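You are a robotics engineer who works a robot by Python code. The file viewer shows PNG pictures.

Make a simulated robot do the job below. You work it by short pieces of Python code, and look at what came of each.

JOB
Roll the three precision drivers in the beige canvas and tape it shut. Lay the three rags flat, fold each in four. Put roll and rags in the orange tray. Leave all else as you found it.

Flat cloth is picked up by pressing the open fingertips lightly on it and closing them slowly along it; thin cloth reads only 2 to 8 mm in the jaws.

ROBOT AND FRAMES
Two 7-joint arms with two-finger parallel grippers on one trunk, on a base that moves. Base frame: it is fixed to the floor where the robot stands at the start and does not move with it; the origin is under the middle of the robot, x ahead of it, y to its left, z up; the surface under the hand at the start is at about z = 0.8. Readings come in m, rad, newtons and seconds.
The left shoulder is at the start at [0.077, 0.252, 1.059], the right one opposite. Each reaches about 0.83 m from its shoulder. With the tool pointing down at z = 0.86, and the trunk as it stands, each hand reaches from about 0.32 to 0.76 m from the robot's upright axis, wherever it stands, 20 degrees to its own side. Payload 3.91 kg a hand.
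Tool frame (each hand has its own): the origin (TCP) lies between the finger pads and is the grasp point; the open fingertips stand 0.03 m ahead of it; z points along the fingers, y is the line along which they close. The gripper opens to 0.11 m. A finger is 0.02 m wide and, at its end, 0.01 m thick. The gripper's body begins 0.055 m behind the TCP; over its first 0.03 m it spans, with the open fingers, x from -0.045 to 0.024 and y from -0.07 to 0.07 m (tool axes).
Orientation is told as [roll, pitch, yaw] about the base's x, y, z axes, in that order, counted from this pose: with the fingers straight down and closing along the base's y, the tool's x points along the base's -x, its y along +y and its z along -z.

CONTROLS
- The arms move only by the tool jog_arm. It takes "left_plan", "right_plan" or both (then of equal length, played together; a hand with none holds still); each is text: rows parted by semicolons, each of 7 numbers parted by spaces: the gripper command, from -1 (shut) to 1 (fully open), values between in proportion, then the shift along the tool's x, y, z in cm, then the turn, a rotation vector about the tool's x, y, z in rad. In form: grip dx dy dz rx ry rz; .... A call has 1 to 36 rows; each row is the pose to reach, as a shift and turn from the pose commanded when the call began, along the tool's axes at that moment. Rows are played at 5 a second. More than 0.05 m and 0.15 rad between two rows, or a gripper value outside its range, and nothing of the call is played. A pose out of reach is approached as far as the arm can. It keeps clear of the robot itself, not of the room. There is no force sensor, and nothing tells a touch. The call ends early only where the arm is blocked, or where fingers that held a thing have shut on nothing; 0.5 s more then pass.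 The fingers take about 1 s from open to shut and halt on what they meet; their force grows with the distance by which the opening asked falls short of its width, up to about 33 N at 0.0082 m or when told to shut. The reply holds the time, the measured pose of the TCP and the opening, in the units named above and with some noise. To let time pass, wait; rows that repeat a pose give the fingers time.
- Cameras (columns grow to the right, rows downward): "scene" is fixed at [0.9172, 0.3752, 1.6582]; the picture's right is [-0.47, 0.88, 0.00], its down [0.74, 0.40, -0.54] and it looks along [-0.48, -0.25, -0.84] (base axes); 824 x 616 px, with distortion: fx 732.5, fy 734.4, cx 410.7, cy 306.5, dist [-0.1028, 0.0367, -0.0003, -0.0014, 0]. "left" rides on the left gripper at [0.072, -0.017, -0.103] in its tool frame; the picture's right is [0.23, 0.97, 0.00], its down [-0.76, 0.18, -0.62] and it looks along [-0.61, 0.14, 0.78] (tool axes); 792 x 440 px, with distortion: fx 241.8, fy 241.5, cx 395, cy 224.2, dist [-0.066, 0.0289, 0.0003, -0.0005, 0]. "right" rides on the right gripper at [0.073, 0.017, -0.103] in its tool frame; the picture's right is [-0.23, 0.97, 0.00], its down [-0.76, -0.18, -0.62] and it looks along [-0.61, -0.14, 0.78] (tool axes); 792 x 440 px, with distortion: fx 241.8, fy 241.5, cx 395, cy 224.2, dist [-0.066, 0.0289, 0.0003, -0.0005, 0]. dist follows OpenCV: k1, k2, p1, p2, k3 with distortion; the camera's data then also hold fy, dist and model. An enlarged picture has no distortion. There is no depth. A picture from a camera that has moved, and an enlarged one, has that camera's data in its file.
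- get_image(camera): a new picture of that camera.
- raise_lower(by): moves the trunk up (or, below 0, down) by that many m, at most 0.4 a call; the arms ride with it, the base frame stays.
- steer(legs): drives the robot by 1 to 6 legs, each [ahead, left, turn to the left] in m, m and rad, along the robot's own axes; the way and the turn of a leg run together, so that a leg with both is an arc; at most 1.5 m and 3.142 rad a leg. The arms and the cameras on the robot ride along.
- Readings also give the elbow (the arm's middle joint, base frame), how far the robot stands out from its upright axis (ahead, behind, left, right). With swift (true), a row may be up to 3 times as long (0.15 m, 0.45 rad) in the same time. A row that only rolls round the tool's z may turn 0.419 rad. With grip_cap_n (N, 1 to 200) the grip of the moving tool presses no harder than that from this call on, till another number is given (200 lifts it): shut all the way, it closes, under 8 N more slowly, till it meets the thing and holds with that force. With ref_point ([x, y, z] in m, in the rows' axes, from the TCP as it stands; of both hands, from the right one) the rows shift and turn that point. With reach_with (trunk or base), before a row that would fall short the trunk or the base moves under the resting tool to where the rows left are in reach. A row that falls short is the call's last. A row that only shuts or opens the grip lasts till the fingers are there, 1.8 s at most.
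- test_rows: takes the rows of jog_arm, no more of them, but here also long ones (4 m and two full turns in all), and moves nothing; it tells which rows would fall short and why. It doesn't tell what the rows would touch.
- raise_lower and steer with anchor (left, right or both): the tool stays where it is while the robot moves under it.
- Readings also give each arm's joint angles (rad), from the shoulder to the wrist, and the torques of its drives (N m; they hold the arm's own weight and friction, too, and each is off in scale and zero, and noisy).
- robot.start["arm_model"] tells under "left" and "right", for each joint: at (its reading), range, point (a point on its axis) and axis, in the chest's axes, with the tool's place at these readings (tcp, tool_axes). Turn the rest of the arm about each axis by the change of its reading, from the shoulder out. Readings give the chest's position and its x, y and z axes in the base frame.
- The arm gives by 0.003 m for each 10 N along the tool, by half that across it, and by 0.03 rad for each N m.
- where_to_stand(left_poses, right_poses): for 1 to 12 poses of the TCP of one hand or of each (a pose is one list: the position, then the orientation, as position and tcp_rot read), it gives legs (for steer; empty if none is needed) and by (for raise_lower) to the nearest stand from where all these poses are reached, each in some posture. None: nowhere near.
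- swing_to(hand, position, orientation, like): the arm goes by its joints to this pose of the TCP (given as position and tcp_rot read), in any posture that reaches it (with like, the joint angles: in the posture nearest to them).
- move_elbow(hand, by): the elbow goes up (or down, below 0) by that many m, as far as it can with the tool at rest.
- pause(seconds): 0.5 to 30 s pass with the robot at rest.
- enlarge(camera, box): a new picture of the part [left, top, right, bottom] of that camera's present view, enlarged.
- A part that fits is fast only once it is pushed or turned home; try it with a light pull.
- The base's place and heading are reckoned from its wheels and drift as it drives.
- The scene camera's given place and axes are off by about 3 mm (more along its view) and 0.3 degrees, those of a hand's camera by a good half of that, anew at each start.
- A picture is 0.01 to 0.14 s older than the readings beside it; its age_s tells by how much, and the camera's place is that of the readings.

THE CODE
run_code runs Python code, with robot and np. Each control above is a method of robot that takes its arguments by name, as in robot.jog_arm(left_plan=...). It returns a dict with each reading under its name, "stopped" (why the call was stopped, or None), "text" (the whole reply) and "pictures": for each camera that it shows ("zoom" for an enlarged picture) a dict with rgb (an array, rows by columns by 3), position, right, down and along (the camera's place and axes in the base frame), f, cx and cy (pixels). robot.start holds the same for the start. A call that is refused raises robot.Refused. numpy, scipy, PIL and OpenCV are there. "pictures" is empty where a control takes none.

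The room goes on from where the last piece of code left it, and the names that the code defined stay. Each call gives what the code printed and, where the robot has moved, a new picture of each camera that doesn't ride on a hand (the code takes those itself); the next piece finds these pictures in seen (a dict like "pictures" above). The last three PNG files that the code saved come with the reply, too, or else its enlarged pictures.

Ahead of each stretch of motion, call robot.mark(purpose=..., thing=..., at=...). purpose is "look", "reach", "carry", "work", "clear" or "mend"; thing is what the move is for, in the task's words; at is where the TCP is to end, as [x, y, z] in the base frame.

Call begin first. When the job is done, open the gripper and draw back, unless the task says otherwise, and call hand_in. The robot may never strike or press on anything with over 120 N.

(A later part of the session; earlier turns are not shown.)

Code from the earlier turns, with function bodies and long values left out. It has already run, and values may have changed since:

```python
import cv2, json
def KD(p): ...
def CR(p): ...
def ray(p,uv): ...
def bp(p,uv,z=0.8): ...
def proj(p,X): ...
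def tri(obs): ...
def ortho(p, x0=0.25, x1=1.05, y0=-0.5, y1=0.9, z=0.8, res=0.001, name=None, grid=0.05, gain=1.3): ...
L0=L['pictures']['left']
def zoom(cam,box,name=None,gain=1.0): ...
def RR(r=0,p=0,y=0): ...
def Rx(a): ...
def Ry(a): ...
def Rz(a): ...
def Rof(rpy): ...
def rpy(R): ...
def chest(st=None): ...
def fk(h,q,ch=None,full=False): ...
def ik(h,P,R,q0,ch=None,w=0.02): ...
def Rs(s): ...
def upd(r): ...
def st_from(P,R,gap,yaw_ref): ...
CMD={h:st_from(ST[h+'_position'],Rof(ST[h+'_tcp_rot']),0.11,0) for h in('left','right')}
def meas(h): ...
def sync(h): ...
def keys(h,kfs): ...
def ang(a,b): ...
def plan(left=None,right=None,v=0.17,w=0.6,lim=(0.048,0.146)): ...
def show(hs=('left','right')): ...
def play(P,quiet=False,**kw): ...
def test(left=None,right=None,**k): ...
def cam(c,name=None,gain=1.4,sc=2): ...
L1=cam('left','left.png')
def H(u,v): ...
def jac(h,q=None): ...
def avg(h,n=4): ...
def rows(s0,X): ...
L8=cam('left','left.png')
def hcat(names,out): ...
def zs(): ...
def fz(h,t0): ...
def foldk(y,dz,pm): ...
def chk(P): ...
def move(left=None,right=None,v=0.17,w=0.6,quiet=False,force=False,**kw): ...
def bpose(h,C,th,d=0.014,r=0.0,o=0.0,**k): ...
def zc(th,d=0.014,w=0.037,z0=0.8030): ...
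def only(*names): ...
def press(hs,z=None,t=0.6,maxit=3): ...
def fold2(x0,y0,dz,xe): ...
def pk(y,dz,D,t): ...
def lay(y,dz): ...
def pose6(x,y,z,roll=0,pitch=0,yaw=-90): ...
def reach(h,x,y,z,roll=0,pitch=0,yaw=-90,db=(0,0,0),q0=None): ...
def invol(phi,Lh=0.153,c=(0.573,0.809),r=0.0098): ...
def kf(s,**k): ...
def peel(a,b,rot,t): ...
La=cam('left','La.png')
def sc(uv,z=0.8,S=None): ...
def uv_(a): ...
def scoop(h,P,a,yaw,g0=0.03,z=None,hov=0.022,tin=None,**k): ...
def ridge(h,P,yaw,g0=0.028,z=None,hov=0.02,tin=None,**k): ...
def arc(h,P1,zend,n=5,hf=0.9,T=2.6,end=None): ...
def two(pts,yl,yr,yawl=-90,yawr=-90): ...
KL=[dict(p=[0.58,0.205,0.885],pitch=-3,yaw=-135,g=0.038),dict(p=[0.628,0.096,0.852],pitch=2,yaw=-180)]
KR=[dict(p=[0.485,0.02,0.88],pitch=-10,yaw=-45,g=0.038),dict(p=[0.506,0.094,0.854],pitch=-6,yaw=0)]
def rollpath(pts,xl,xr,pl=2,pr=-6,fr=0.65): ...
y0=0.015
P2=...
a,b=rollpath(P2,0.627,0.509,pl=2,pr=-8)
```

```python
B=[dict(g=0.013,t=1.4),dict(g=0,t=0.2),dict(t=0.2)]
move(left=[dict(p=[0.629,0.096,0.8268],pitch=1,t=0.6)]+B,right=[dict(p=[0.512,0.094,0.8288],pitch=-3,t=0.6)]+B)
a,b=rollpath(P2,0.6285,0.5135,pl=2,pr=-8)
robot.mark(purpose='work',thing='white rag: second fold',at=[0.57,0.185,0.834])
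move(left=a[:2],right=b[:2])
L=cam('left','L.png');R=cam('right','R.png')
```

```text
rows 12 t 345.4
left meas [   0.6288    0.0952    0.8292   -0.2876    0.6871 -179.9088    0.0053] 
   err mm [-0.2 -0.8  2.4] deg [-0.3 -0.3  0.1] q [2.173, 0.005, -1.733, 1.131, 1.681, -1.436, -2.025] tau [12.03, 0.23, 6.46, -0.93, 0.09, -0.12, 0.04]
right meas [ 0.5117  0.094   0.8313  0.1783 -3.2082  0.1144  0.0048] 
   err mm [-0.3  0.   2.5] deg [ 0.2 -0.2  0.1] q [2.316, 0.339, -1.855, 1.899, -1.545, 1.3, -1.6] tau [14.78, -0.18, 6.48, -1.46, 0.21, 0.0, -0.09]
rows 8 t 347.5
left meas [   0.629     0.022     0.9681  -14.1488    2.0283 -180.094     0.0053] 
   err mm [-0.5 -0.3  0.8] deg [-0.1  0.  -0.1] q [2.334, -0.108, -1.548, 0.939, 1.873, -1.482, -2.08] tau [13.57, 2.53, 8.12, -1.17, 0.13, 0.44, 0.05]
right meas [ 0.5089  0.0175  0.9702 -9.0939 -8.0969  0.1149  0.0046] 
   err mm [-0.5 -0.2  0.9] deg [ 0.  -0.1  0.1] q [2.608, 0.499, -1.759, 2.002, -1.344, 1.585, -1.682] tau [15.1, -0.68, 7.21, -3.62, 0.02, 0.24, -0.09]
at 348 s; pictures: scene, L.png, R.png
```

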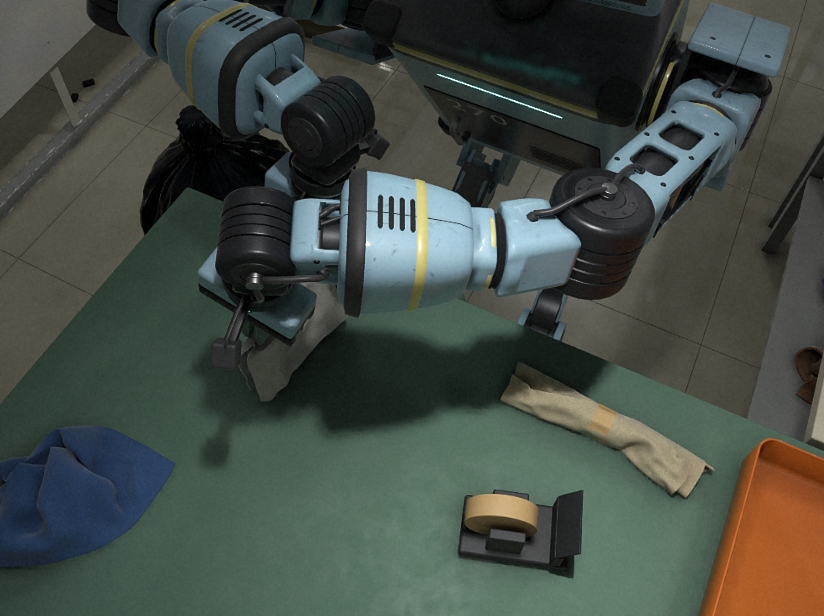

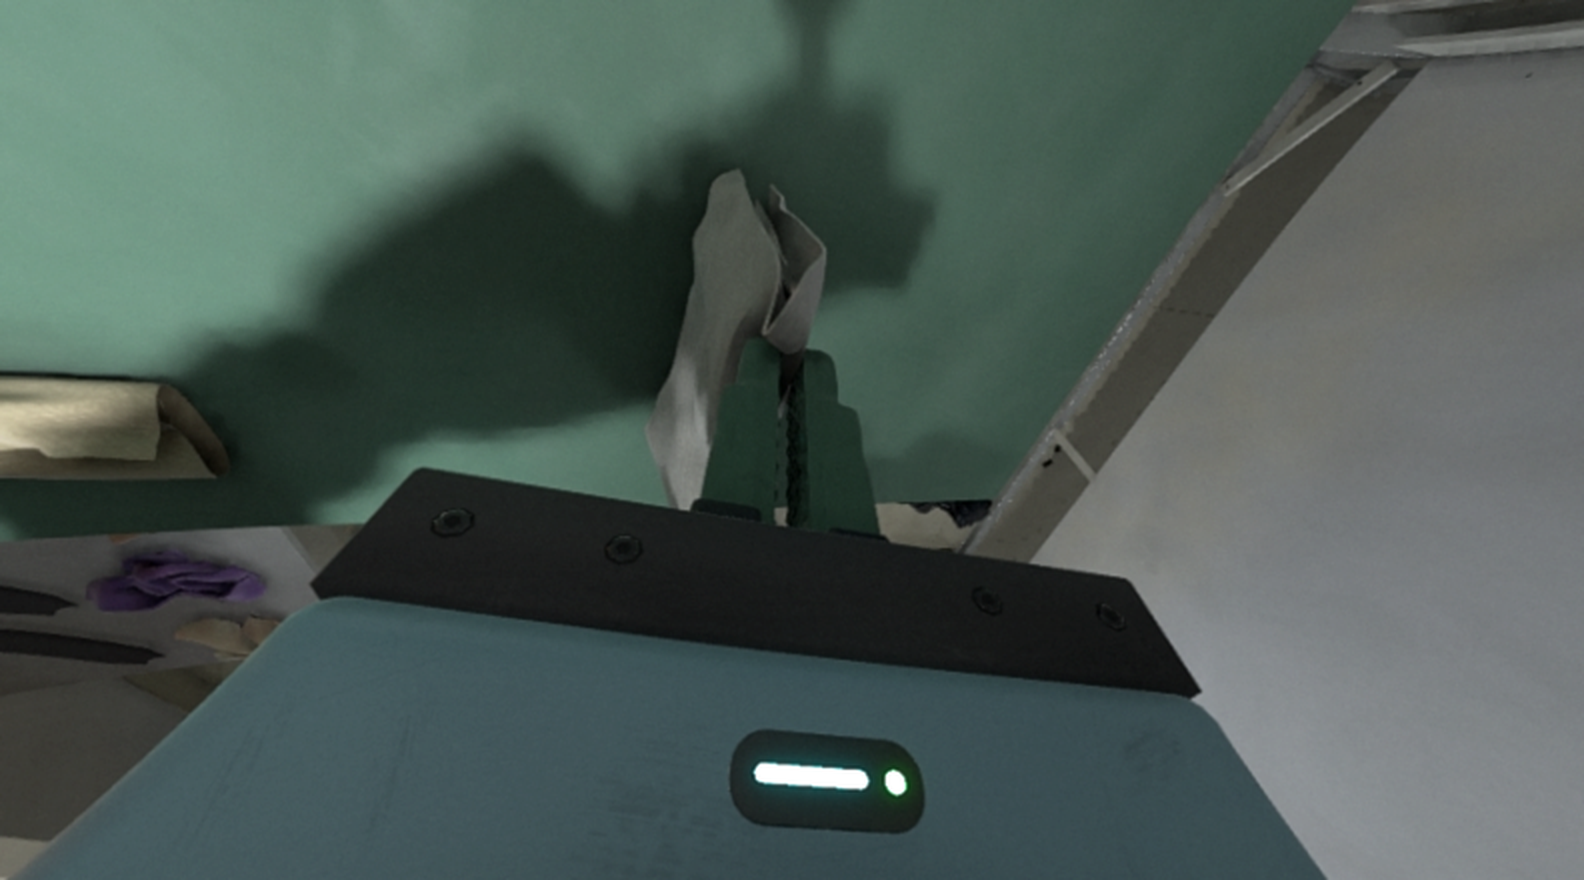

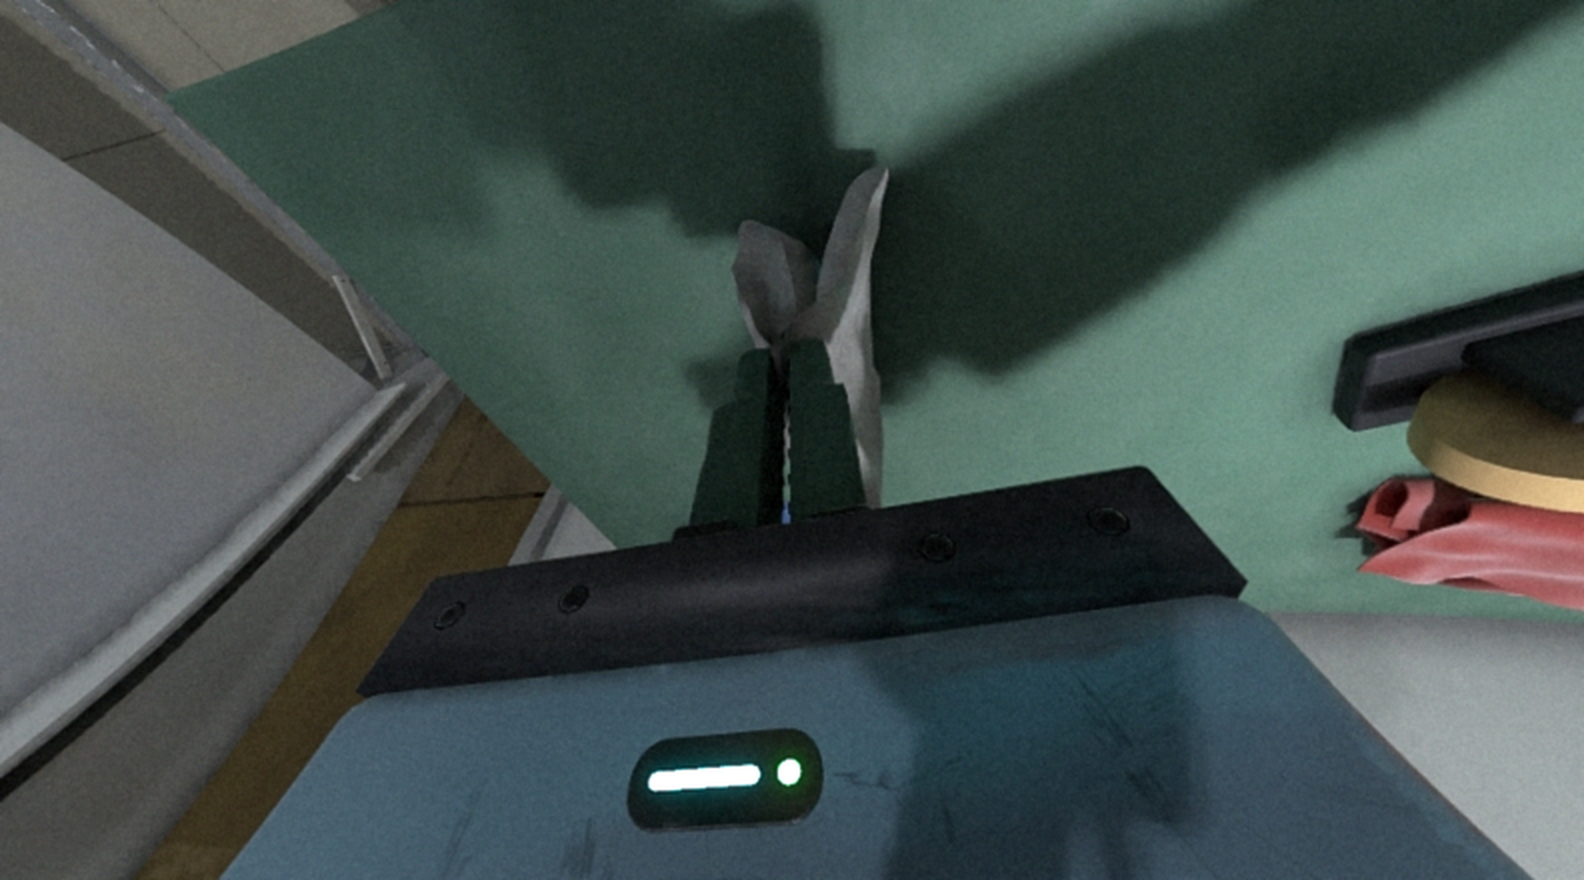

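```python
a,b=rollpath([(y0+0.02,0.917,-17,0.4),(y0+0.058,0.902,-21,0.4),(y0+0.112,0.848,-28,0.6),(y0+0.142,0.818,-32,0.4),(y0+0.158,0.810,-35,0.4)],0.6285,0.5135,pl=2,pr=-8)
move(left=a,right=b)
robot.mark(purpose='clear',thing='white rag: folded in four',at=[0.48,0.02,0.93])
move(right=[dict(g=0.016,dz=0.001,t=0.4),dict(dy=0.008,dz=0.012,t=0.4),dict(p=[0.485,0.15,0.895],roll=-5,t=0.5),dict(p=[0.50,-0.05,0.94],roll=0,pitch=-10,yaw=-35,g=0.03,t=1.2)])
S=robot.get_image(camera='scene')['pictures']['scene']
L=cam('left','L.png');R=cam('right','R.png')
```

```text
rows 11 t 350.8
left meas [   0.6296    0.1903    0.8331  -35.2867    2.151  -180.252     0.005 ] 
   err mm [0.2 0.1 0.3] deg [-0.3  0.2 -0.3] q [1.96, 0.546, -1.485, 1.503, 1.836, -1.082, -2.293] tau [13.35, 0.71, 10.42, 0.33, 0.22, 0.54, 0.08]
right meas [  0.5096   0.1826   0.8382 -22.4437  -8.1829   0.1227   0.0048] 
   err mm [-0.  -0.   0.8] deg [ 0.3 -0.2  0.1] q [2.367, -0.169, -1.923, 1.491, -1.435, 1.606, -1.52] tau [15.59, 1.74, 6.62, -2.68, -0.06, 0.21, -0.12]
rows 13 t 354.0
right meas [  0.4999  -0.0506   0.9401  -0.0431  -9.8135 -35.2935   0.0288] 
   err mm [-0.1 -0.6  0.1] deg [-0.   0.2 -0.3] q [2.571, 0.819, -1.801, 2.201, -1.456, 1.435, -1.171] tau [13.94, -2.31, 7.55, -3.04, 0.09, 0.11, -0.05]
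at 354 s; pictures: scene, L.png, R.png
```

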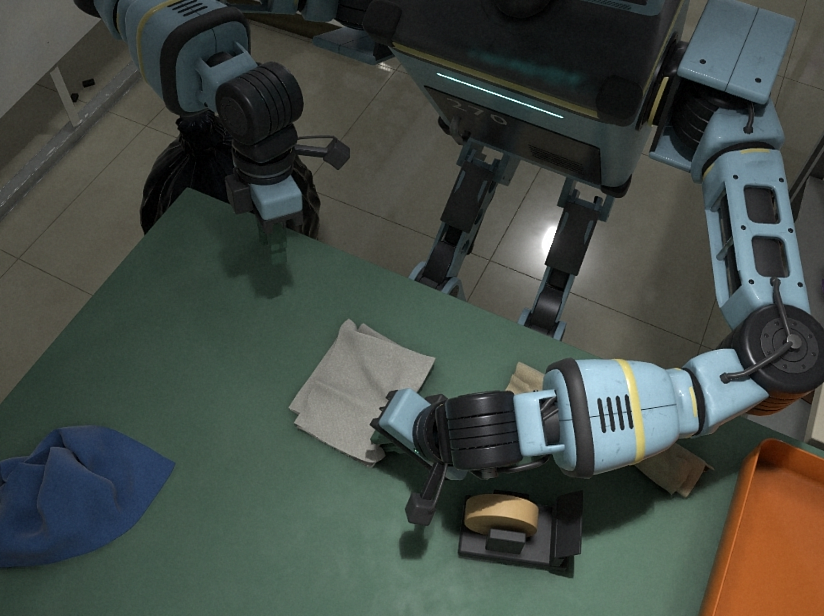

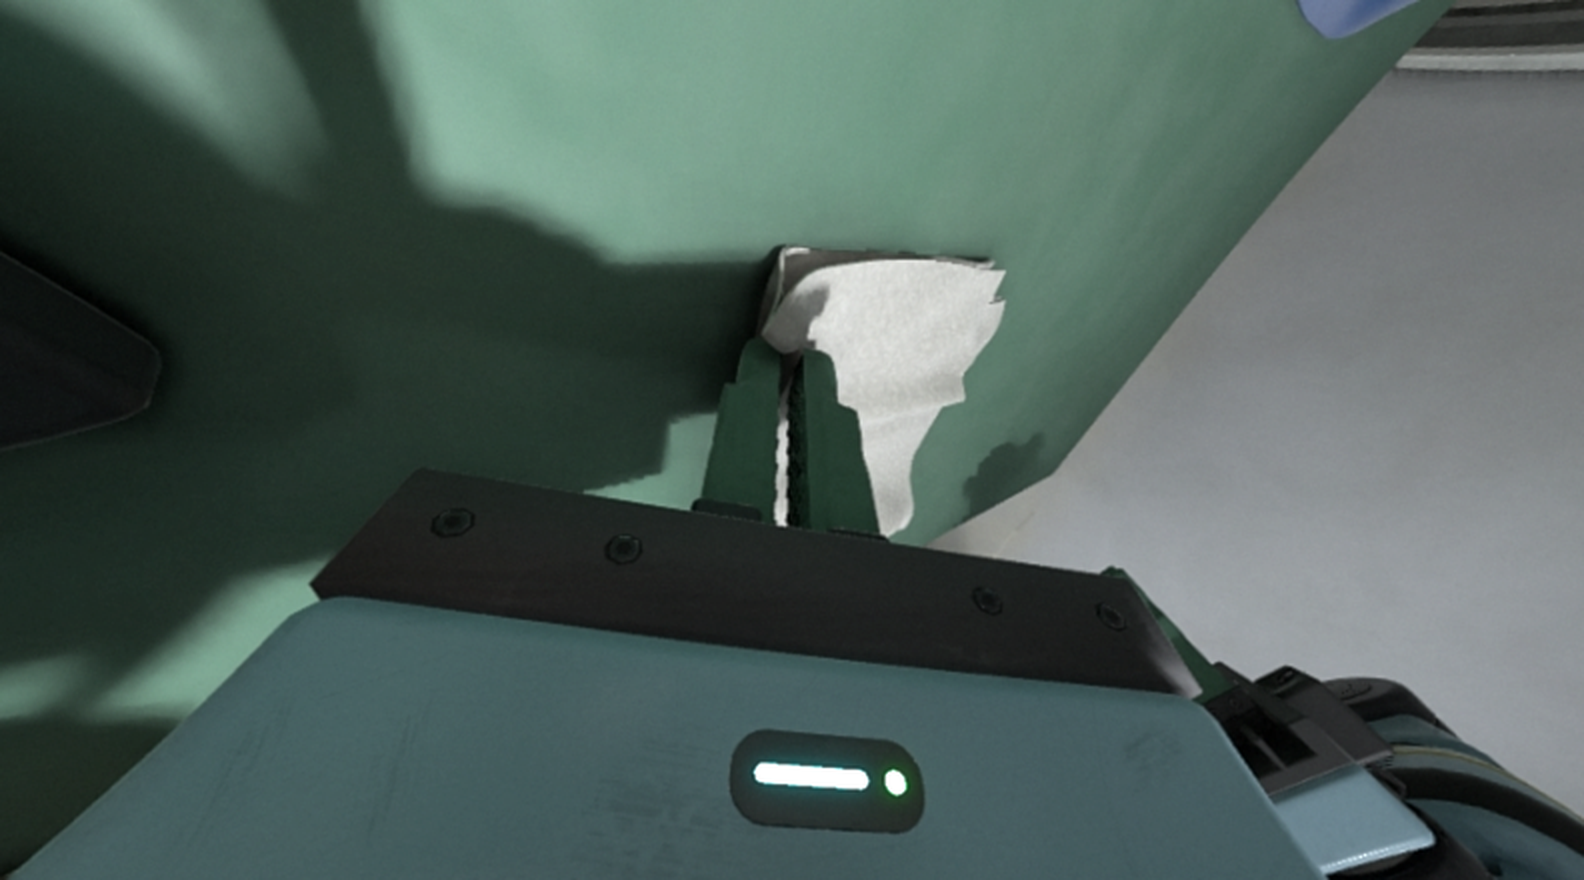

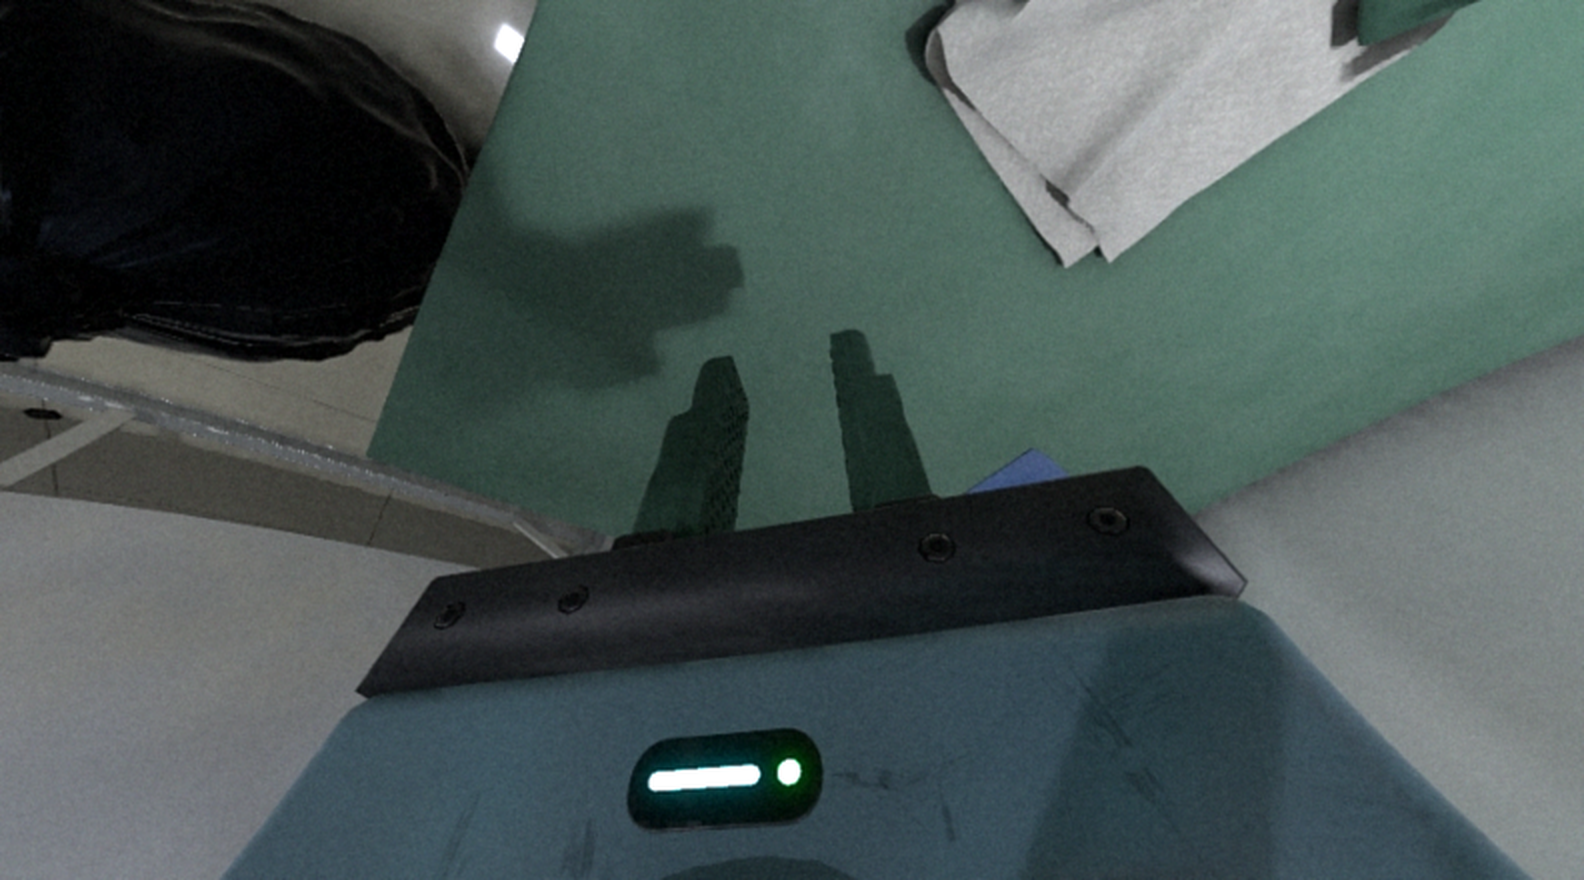

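```python
S=robot.get_image(camera='scene')['pictures']['scene']
from PIL import Image
Image.fromarray(S['rgb']).resize((1648,1232),Image.LANCZOS).save('s.png')
L=robot.get_image(camera='left')['pictures']['left']
Image.fromarray(L['rgb']).resize((1584,880),Image.LANCZOS).save('l.png')
R=robot.get_image(camera='right')['pictures']['right']
Image.fromarray(R['rgb']).resize((1584,880),Image.LANCZOS).save('r.png')
print(CMD)
```

```text
{'left': array([   0.6294,    0.1902,    0.8328,  -35.    ,    2.    , -180.    ,    0.    ]), 'right': array([  0.5 ,  -0.05,   0.94,   0.  , -10.  , -35.  ,   0.03])}
at 354 s; pictures: s.png, l.png, r.png
```

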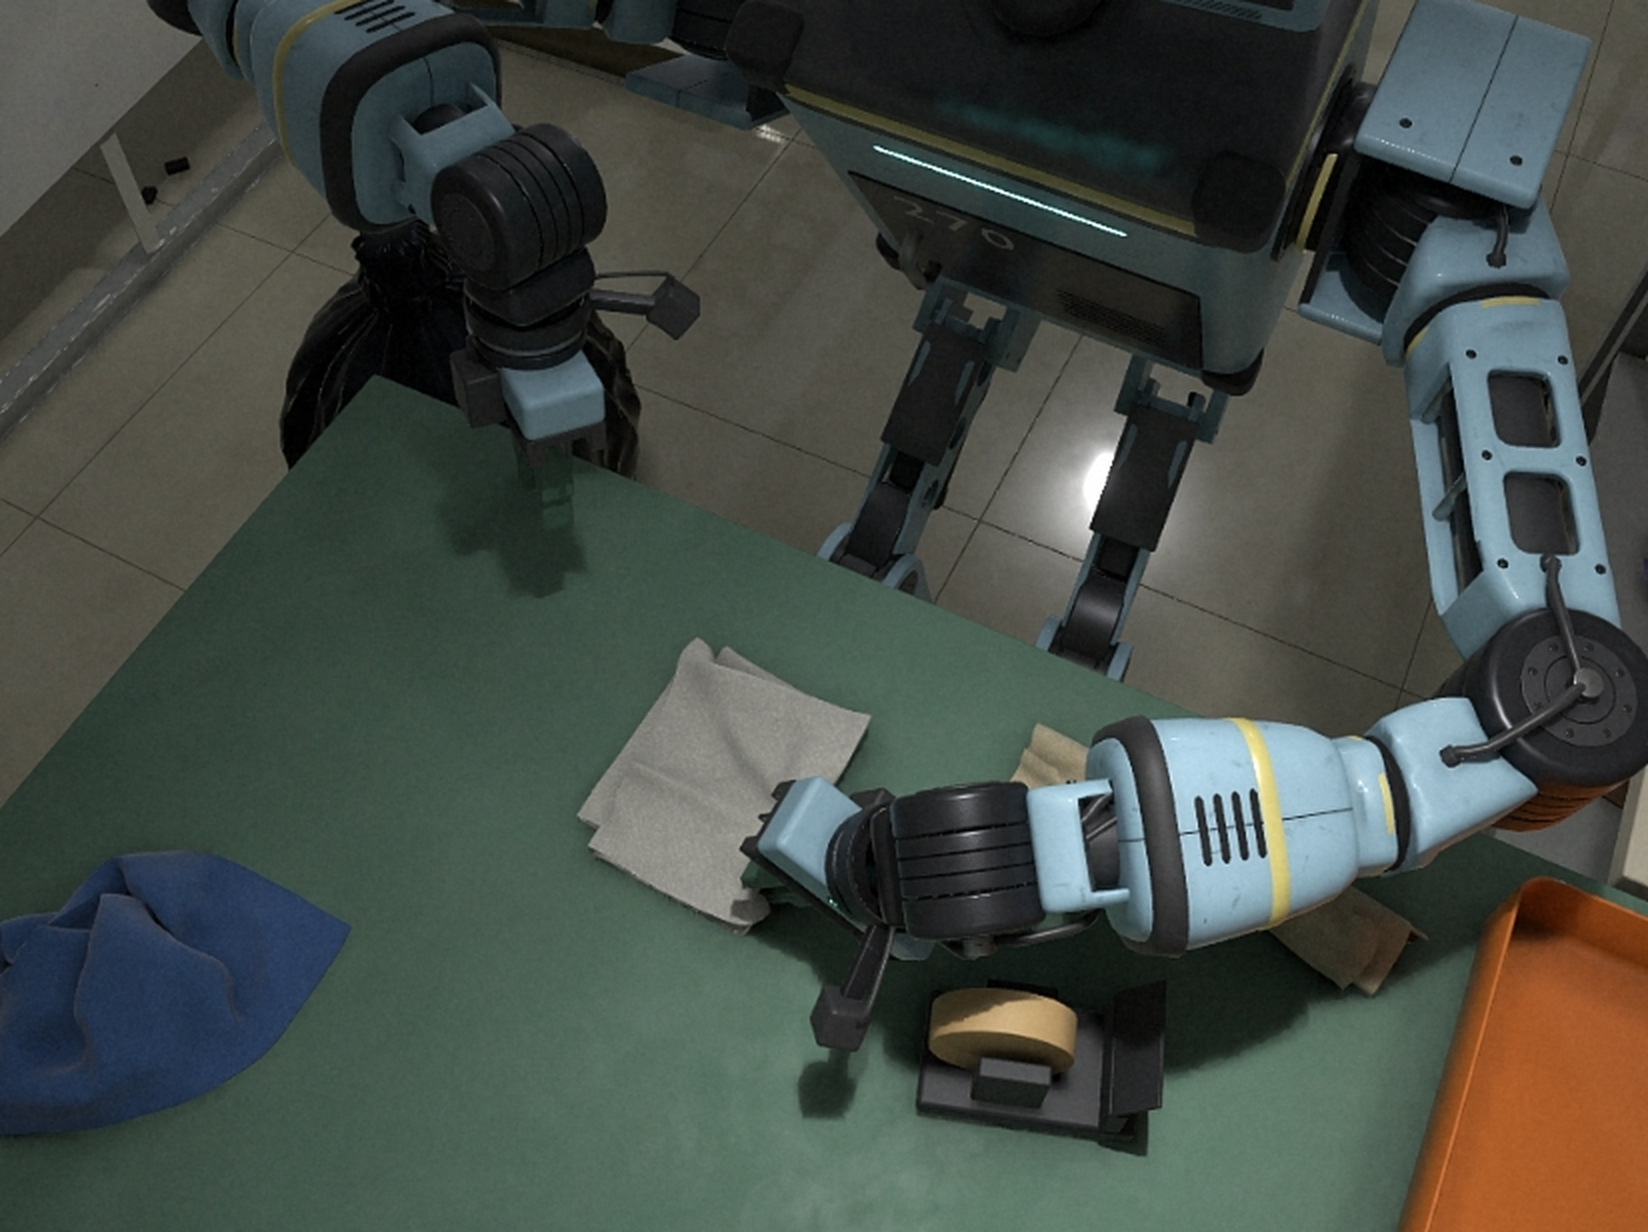

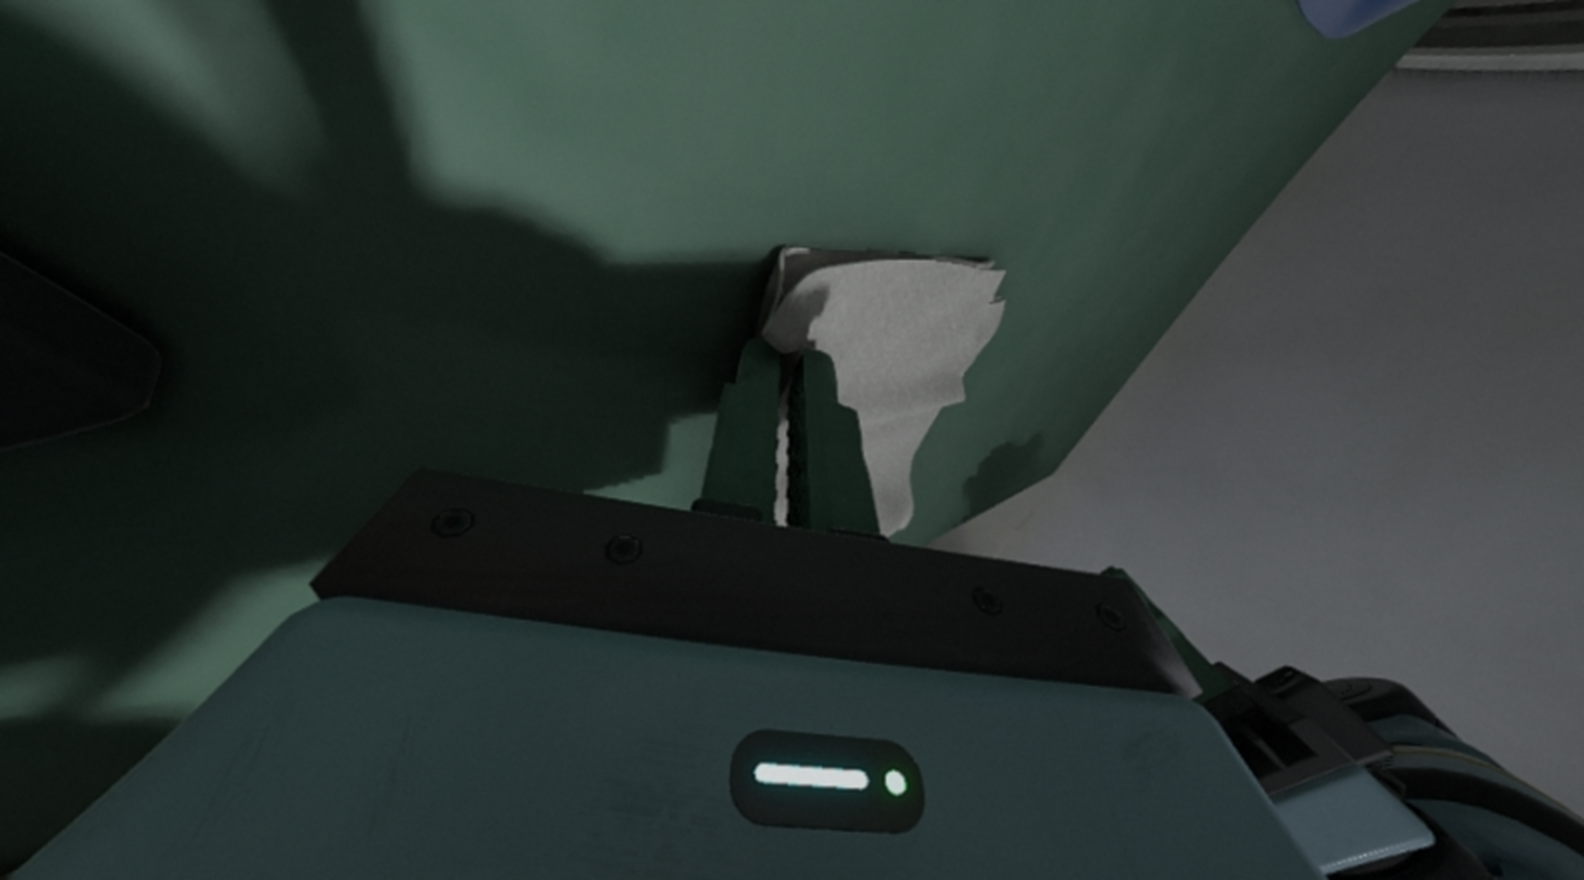

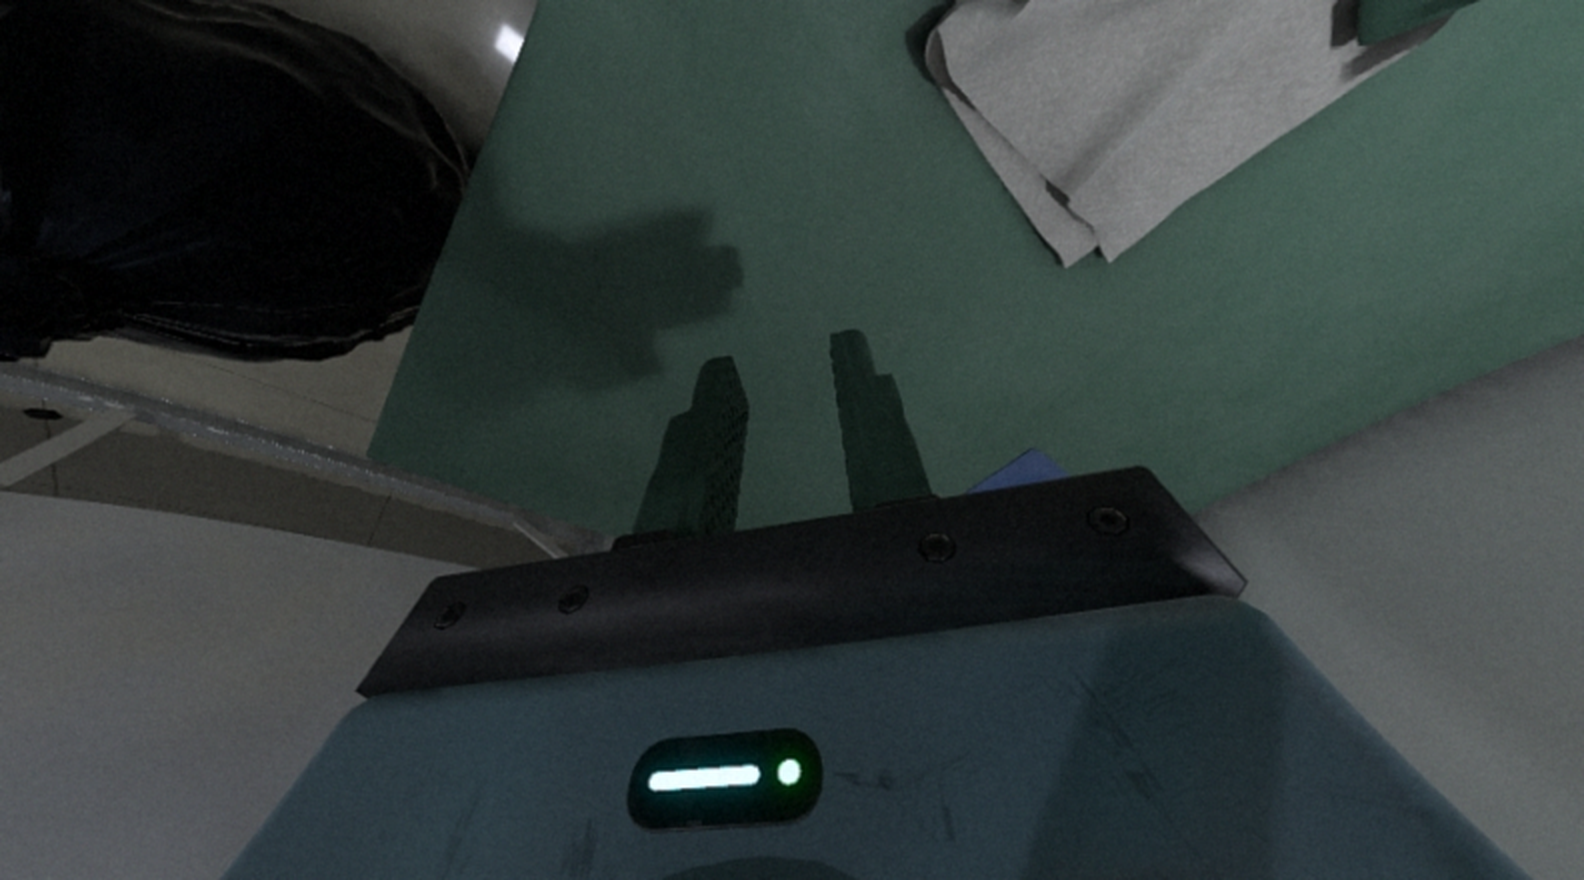

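```python
pics={k:v for k,v in globals().items() if isinstance(v,dict) and 'rgb' in v}
def orange(p):
    hsv=cv2.cvtColor(p['rgb'],cv2.COLOR_RGB2HSV)
    return ((hsv[...,0]>6)&(hsv[...,0]<16)&(hsv[...,1]>170)&(hsv[...,2]>50)).mean()
for k,p in pics.items():
    o=orange(p)
    if o>0.004: print(k,p['rgb'].shape,np.round(p['position'],3),np.round(p['along'],2),round(o,3))
for c,p in robot.start['pictures'].items(): print('start',c,np.round(p['position'],3),orange(p))
```

```text
S0 (616, 824, 3) [0.917 0.375 1.658] [-0.48 -0.25 -0.84] 0.032
L0 (440, 792, 3) [0.324 0.162 1.15 ] [ 0.6   0.14 -0.79] 0.07
L1 (440, 792, 3) [0.382 0.294 1.15 ] [ 0.6   0.14 -0.79] 0.091
R1 (440, 792, 3) [0.404 0.039 1.184] [ 0.61 -0.15 -0.78] 0.014
L3 (440, 792, 3) [0.383 0.295 1.15 ] [ 0.6   0.14 -0.79] 0.092
R4 (440, 792, 3) [ 0.697 -0.103  0.975] [-0.55  0.3  -0.78] 0.02
L8 (440, 792, 3) [0.37  0.221 0.949] [ 0.6   0.14 -0.78] 0.064
S (616, 824, 3) [0.917 0.375 1.658] [-0.48 -0.25 -0.84] 0.032
start scene [0.917 0.375 1.658] 0.031797692598663475
start right [ 0.345 -0.093  1.184] 0.00048209366391184575
start left [0.324 0.162 1.15 ] 0.06959366391184572
at 354 s; pictures: none, as the robot has not moved
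```

```python
for n,p in (('a',L0),('b',L1),('c',L8)):
    Image.fromarray(np.clip(p['rgb']*1.5,0,255).astype(np.uint8)).resize((1584,880),Image.LANCZOS).save(n+'.png')
```

```text
at 354 s; pictures: a.png, b.png, c.png
```

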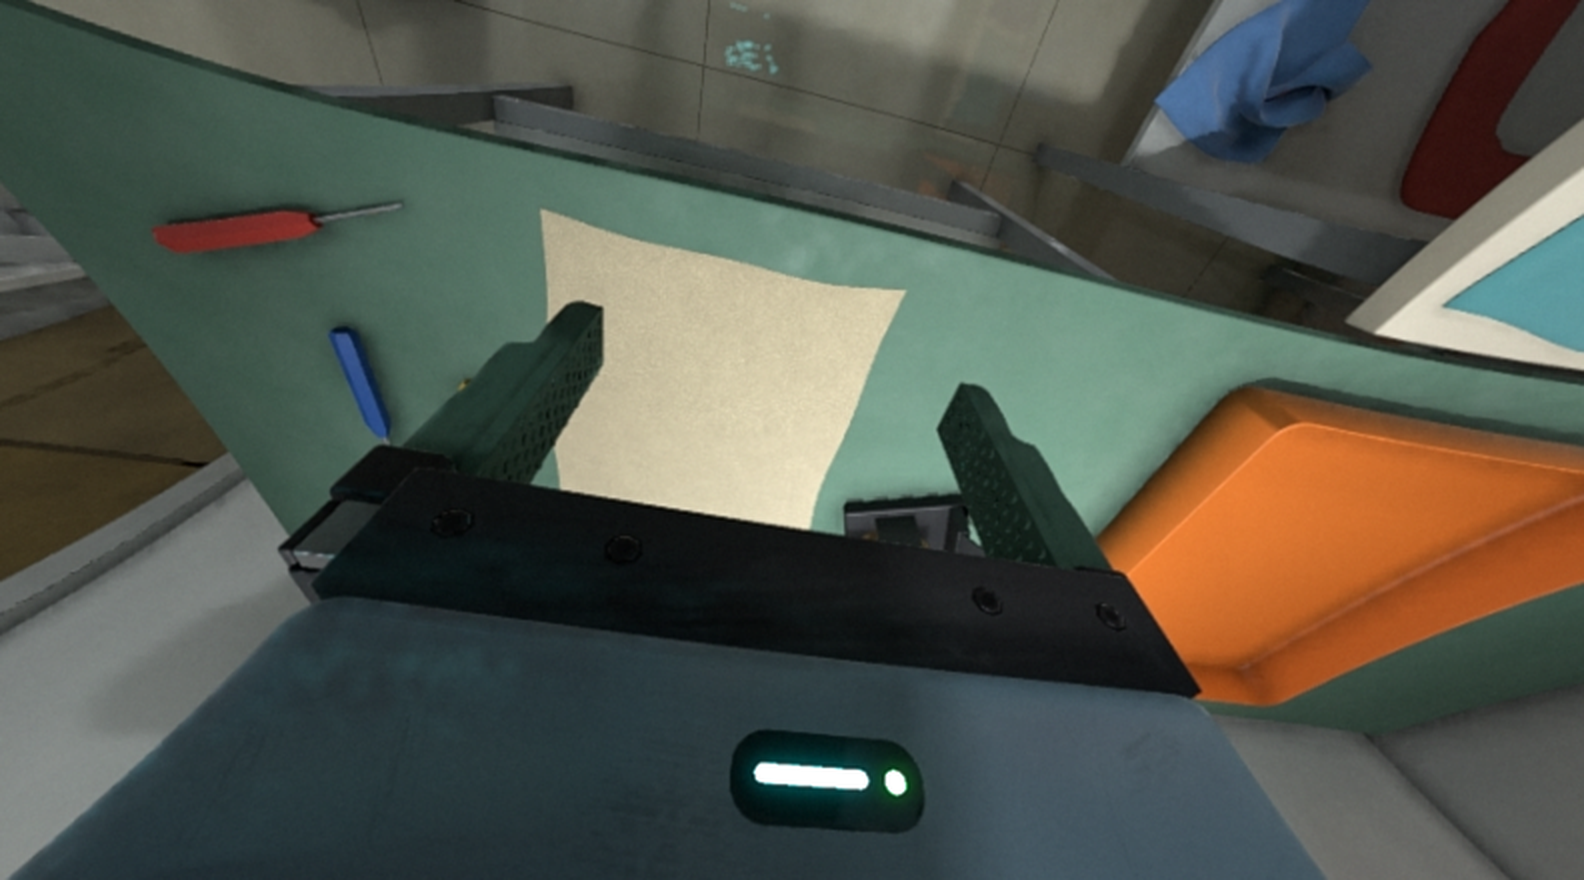

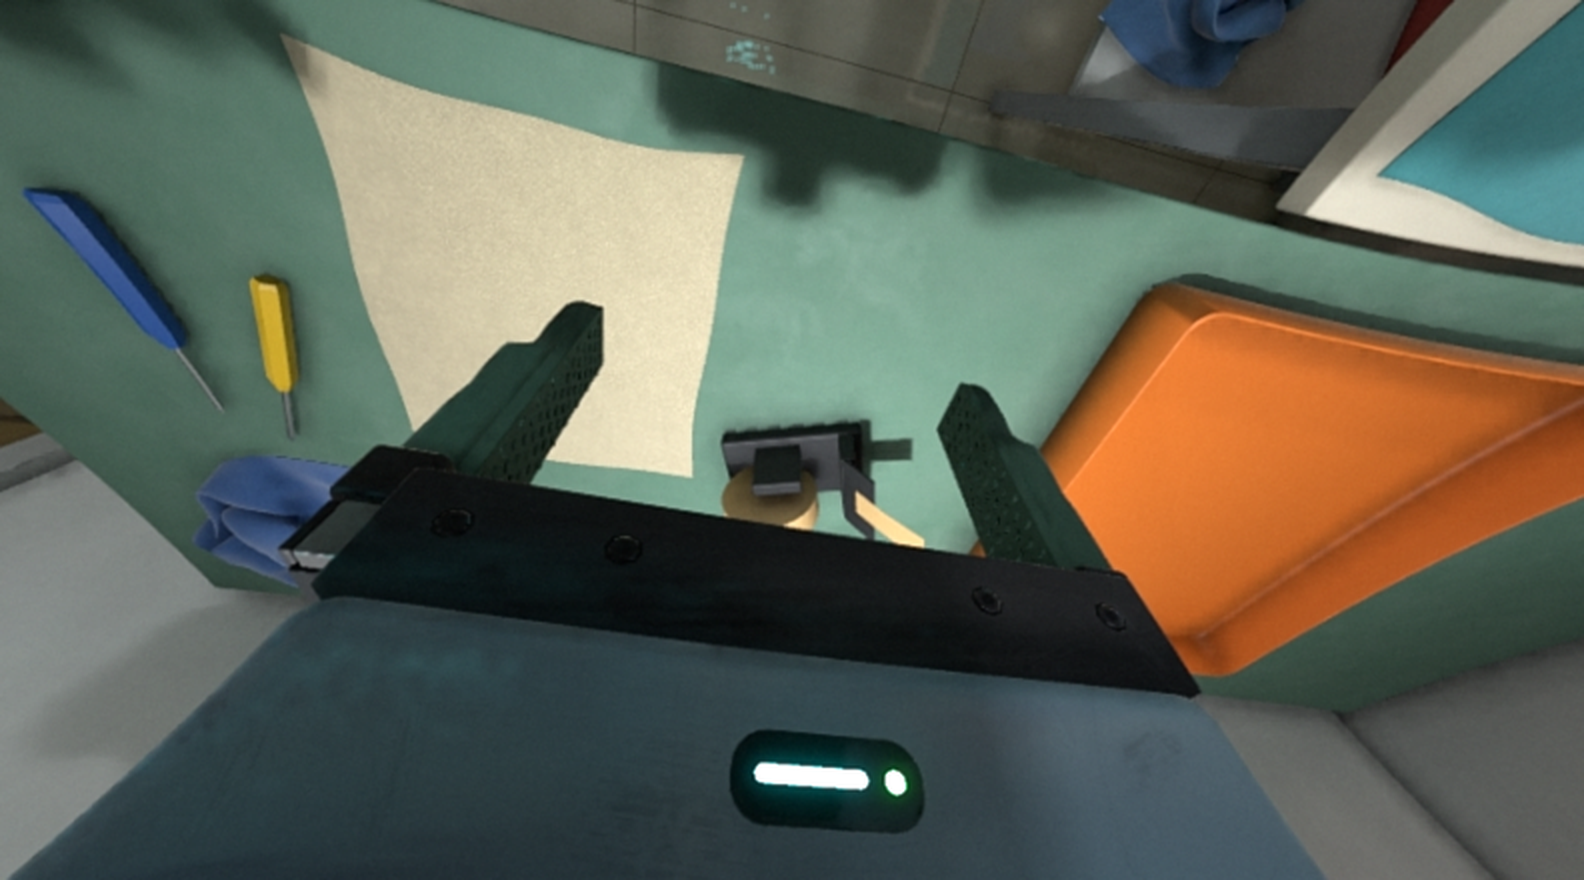

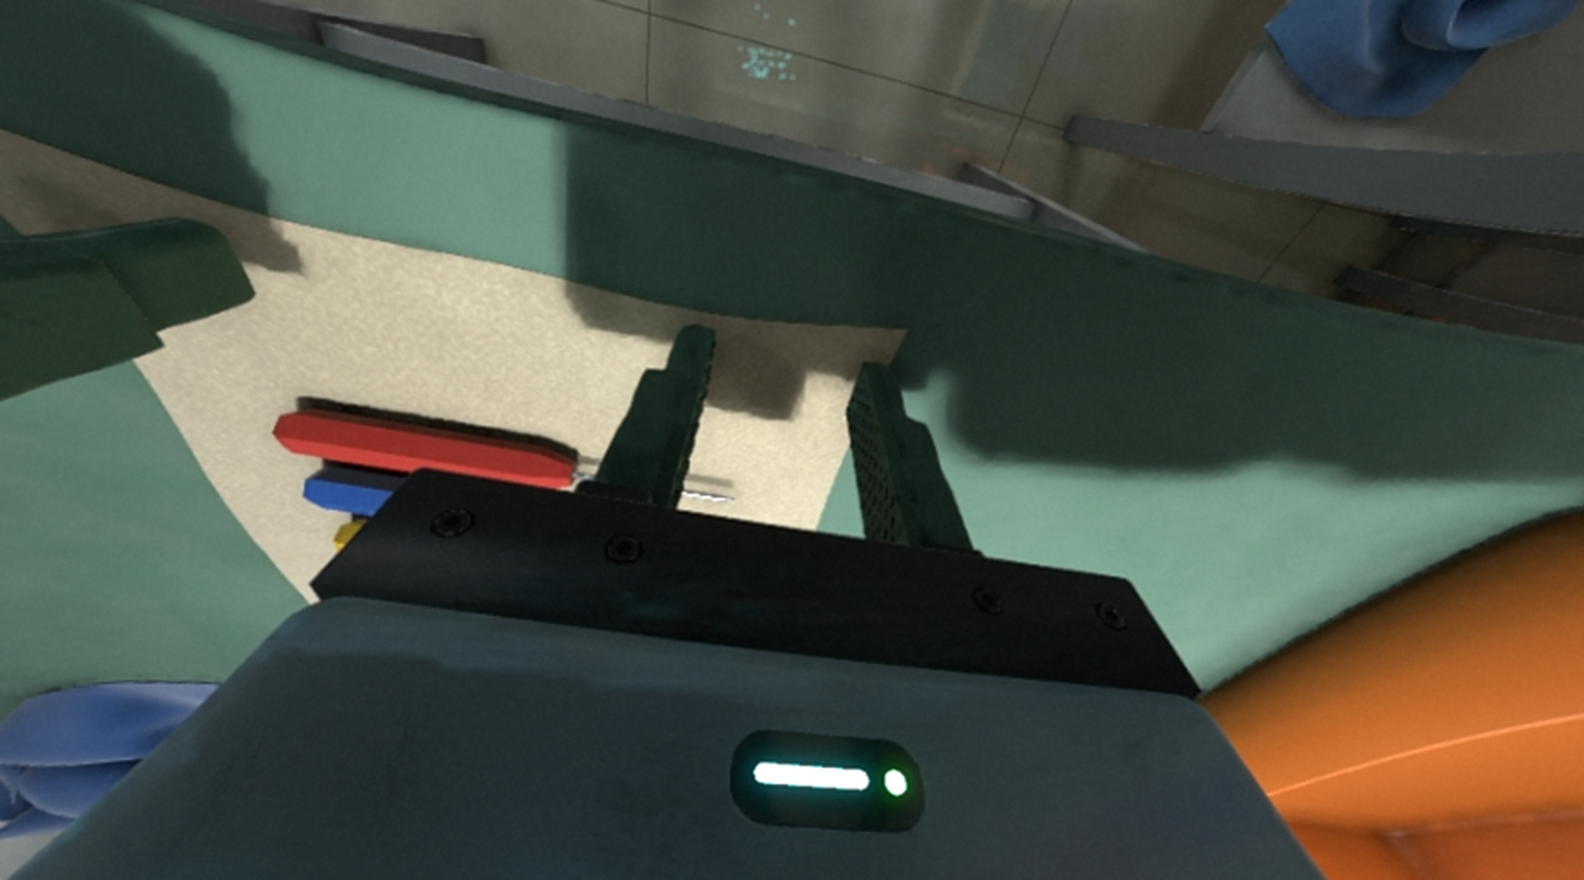

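```python
print('near-right rim',tri([(L0,H(1290,424)),(L1,H(1208,314)),(S,H(1530,880))]))
print('far-left floor',tri([(L0,H(1240,668)),(L1,H(1200,637))]),bp(L1,H(1200,637),0.803),bp(L0,H(1240,668),0.803))
print('far-left rim',tri([(L0,H(1275,704)),(L1,H(1230,674))]))
print('near-right base',bp(L1,H(1160,283),0.8),bp(L0,H(1238,390),0.8))
for zr in (0.85,0.86):
    print(zr,'rim right edge',bp(S,H(1516,895),zr),bp(S,H(1415,1230),zr),'near edge',bp(S,H(1550,880),zr),bp(S,H(1645,918),zr))
    print(' left rim',bp(L1,H(1580,498),zr),bp(L1,H(1400,578),zr),bp(L1,H(1240,670),zr), 'near rim',bp(L1,H(1580,378),zr))
print('left floor edge',bp(L1,H(1580,400),0.803),bp(L1,H(1400,510),0.803))
print('floor near right',bp(S,H(1545,945),0.803),bp(S,H(1645,970),0.803))
ortho(L1,0.35,1.0,0.3,1.1,z=0.803,res=0.001,name='a.png');
ortho(L1,0.35,1.0,0.3,1.1,z=0.855,res=0.001,name='b.png');
Image.fromarray(np.clip(La['rgb']*1.5,0,255).astype(np.uint8)).resize((1584,880),Image.LANCZOS).save('c.png')
```

```text
near-right rim (array([0.4348, 0.5909, 0.8563]), [0.0037, 0.0018, 0.0053])
far-left floor (array([0.8715, 1.0304, 0.7842]), [0.0026, 0.0026]) [0.8433 0.992  0.803 ] [0.8465 0.9863 0.803 ]
far-left rim (array([0.8536, 1.0118, 0.8486]), [0.0006, 0.0006])
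near-right base [0.4337 0.5908 0.8   ] [0.4392 0.5912 0.8   ]
0.85 rim right edge [0.4395 0.5911 0.85  ] [0.6529 0.5912 0.85  ] near edge [0.4203 0.6077 0.85  ] [0.4176 0.6664 0.85  ]
 left rim [0.511  1.0103 0.85  ] [0.6337 1.0069 0.85  ] [0.8383 1.0123 0.85  ] near rim [0.4247 0.8712 0.85  ]
0.86 rim right edge [0.4455 0.5884 0.86  ] [0.6562 0.5886 0.86  ] near edge [0.4264 0.6048 0.86  ] [0.4238 0.6628 0.86  ]
 left rim [0.5067 0.9865 0.86  ] [0.6253 0.9831 0.86  ] [0.8231 0.9884 0.86  ] near rim [0.4233 0.852  0.86  ]
left floor edge [0.4469 0.9871 0.803 ] [0.5811 1.0019 0.803 ]
floor near right [0.4361 0.6288 0.803 ] [0.4231 0.6906 0.803 ]
at 354 s; pictures: a.png, b.png, c.png
```

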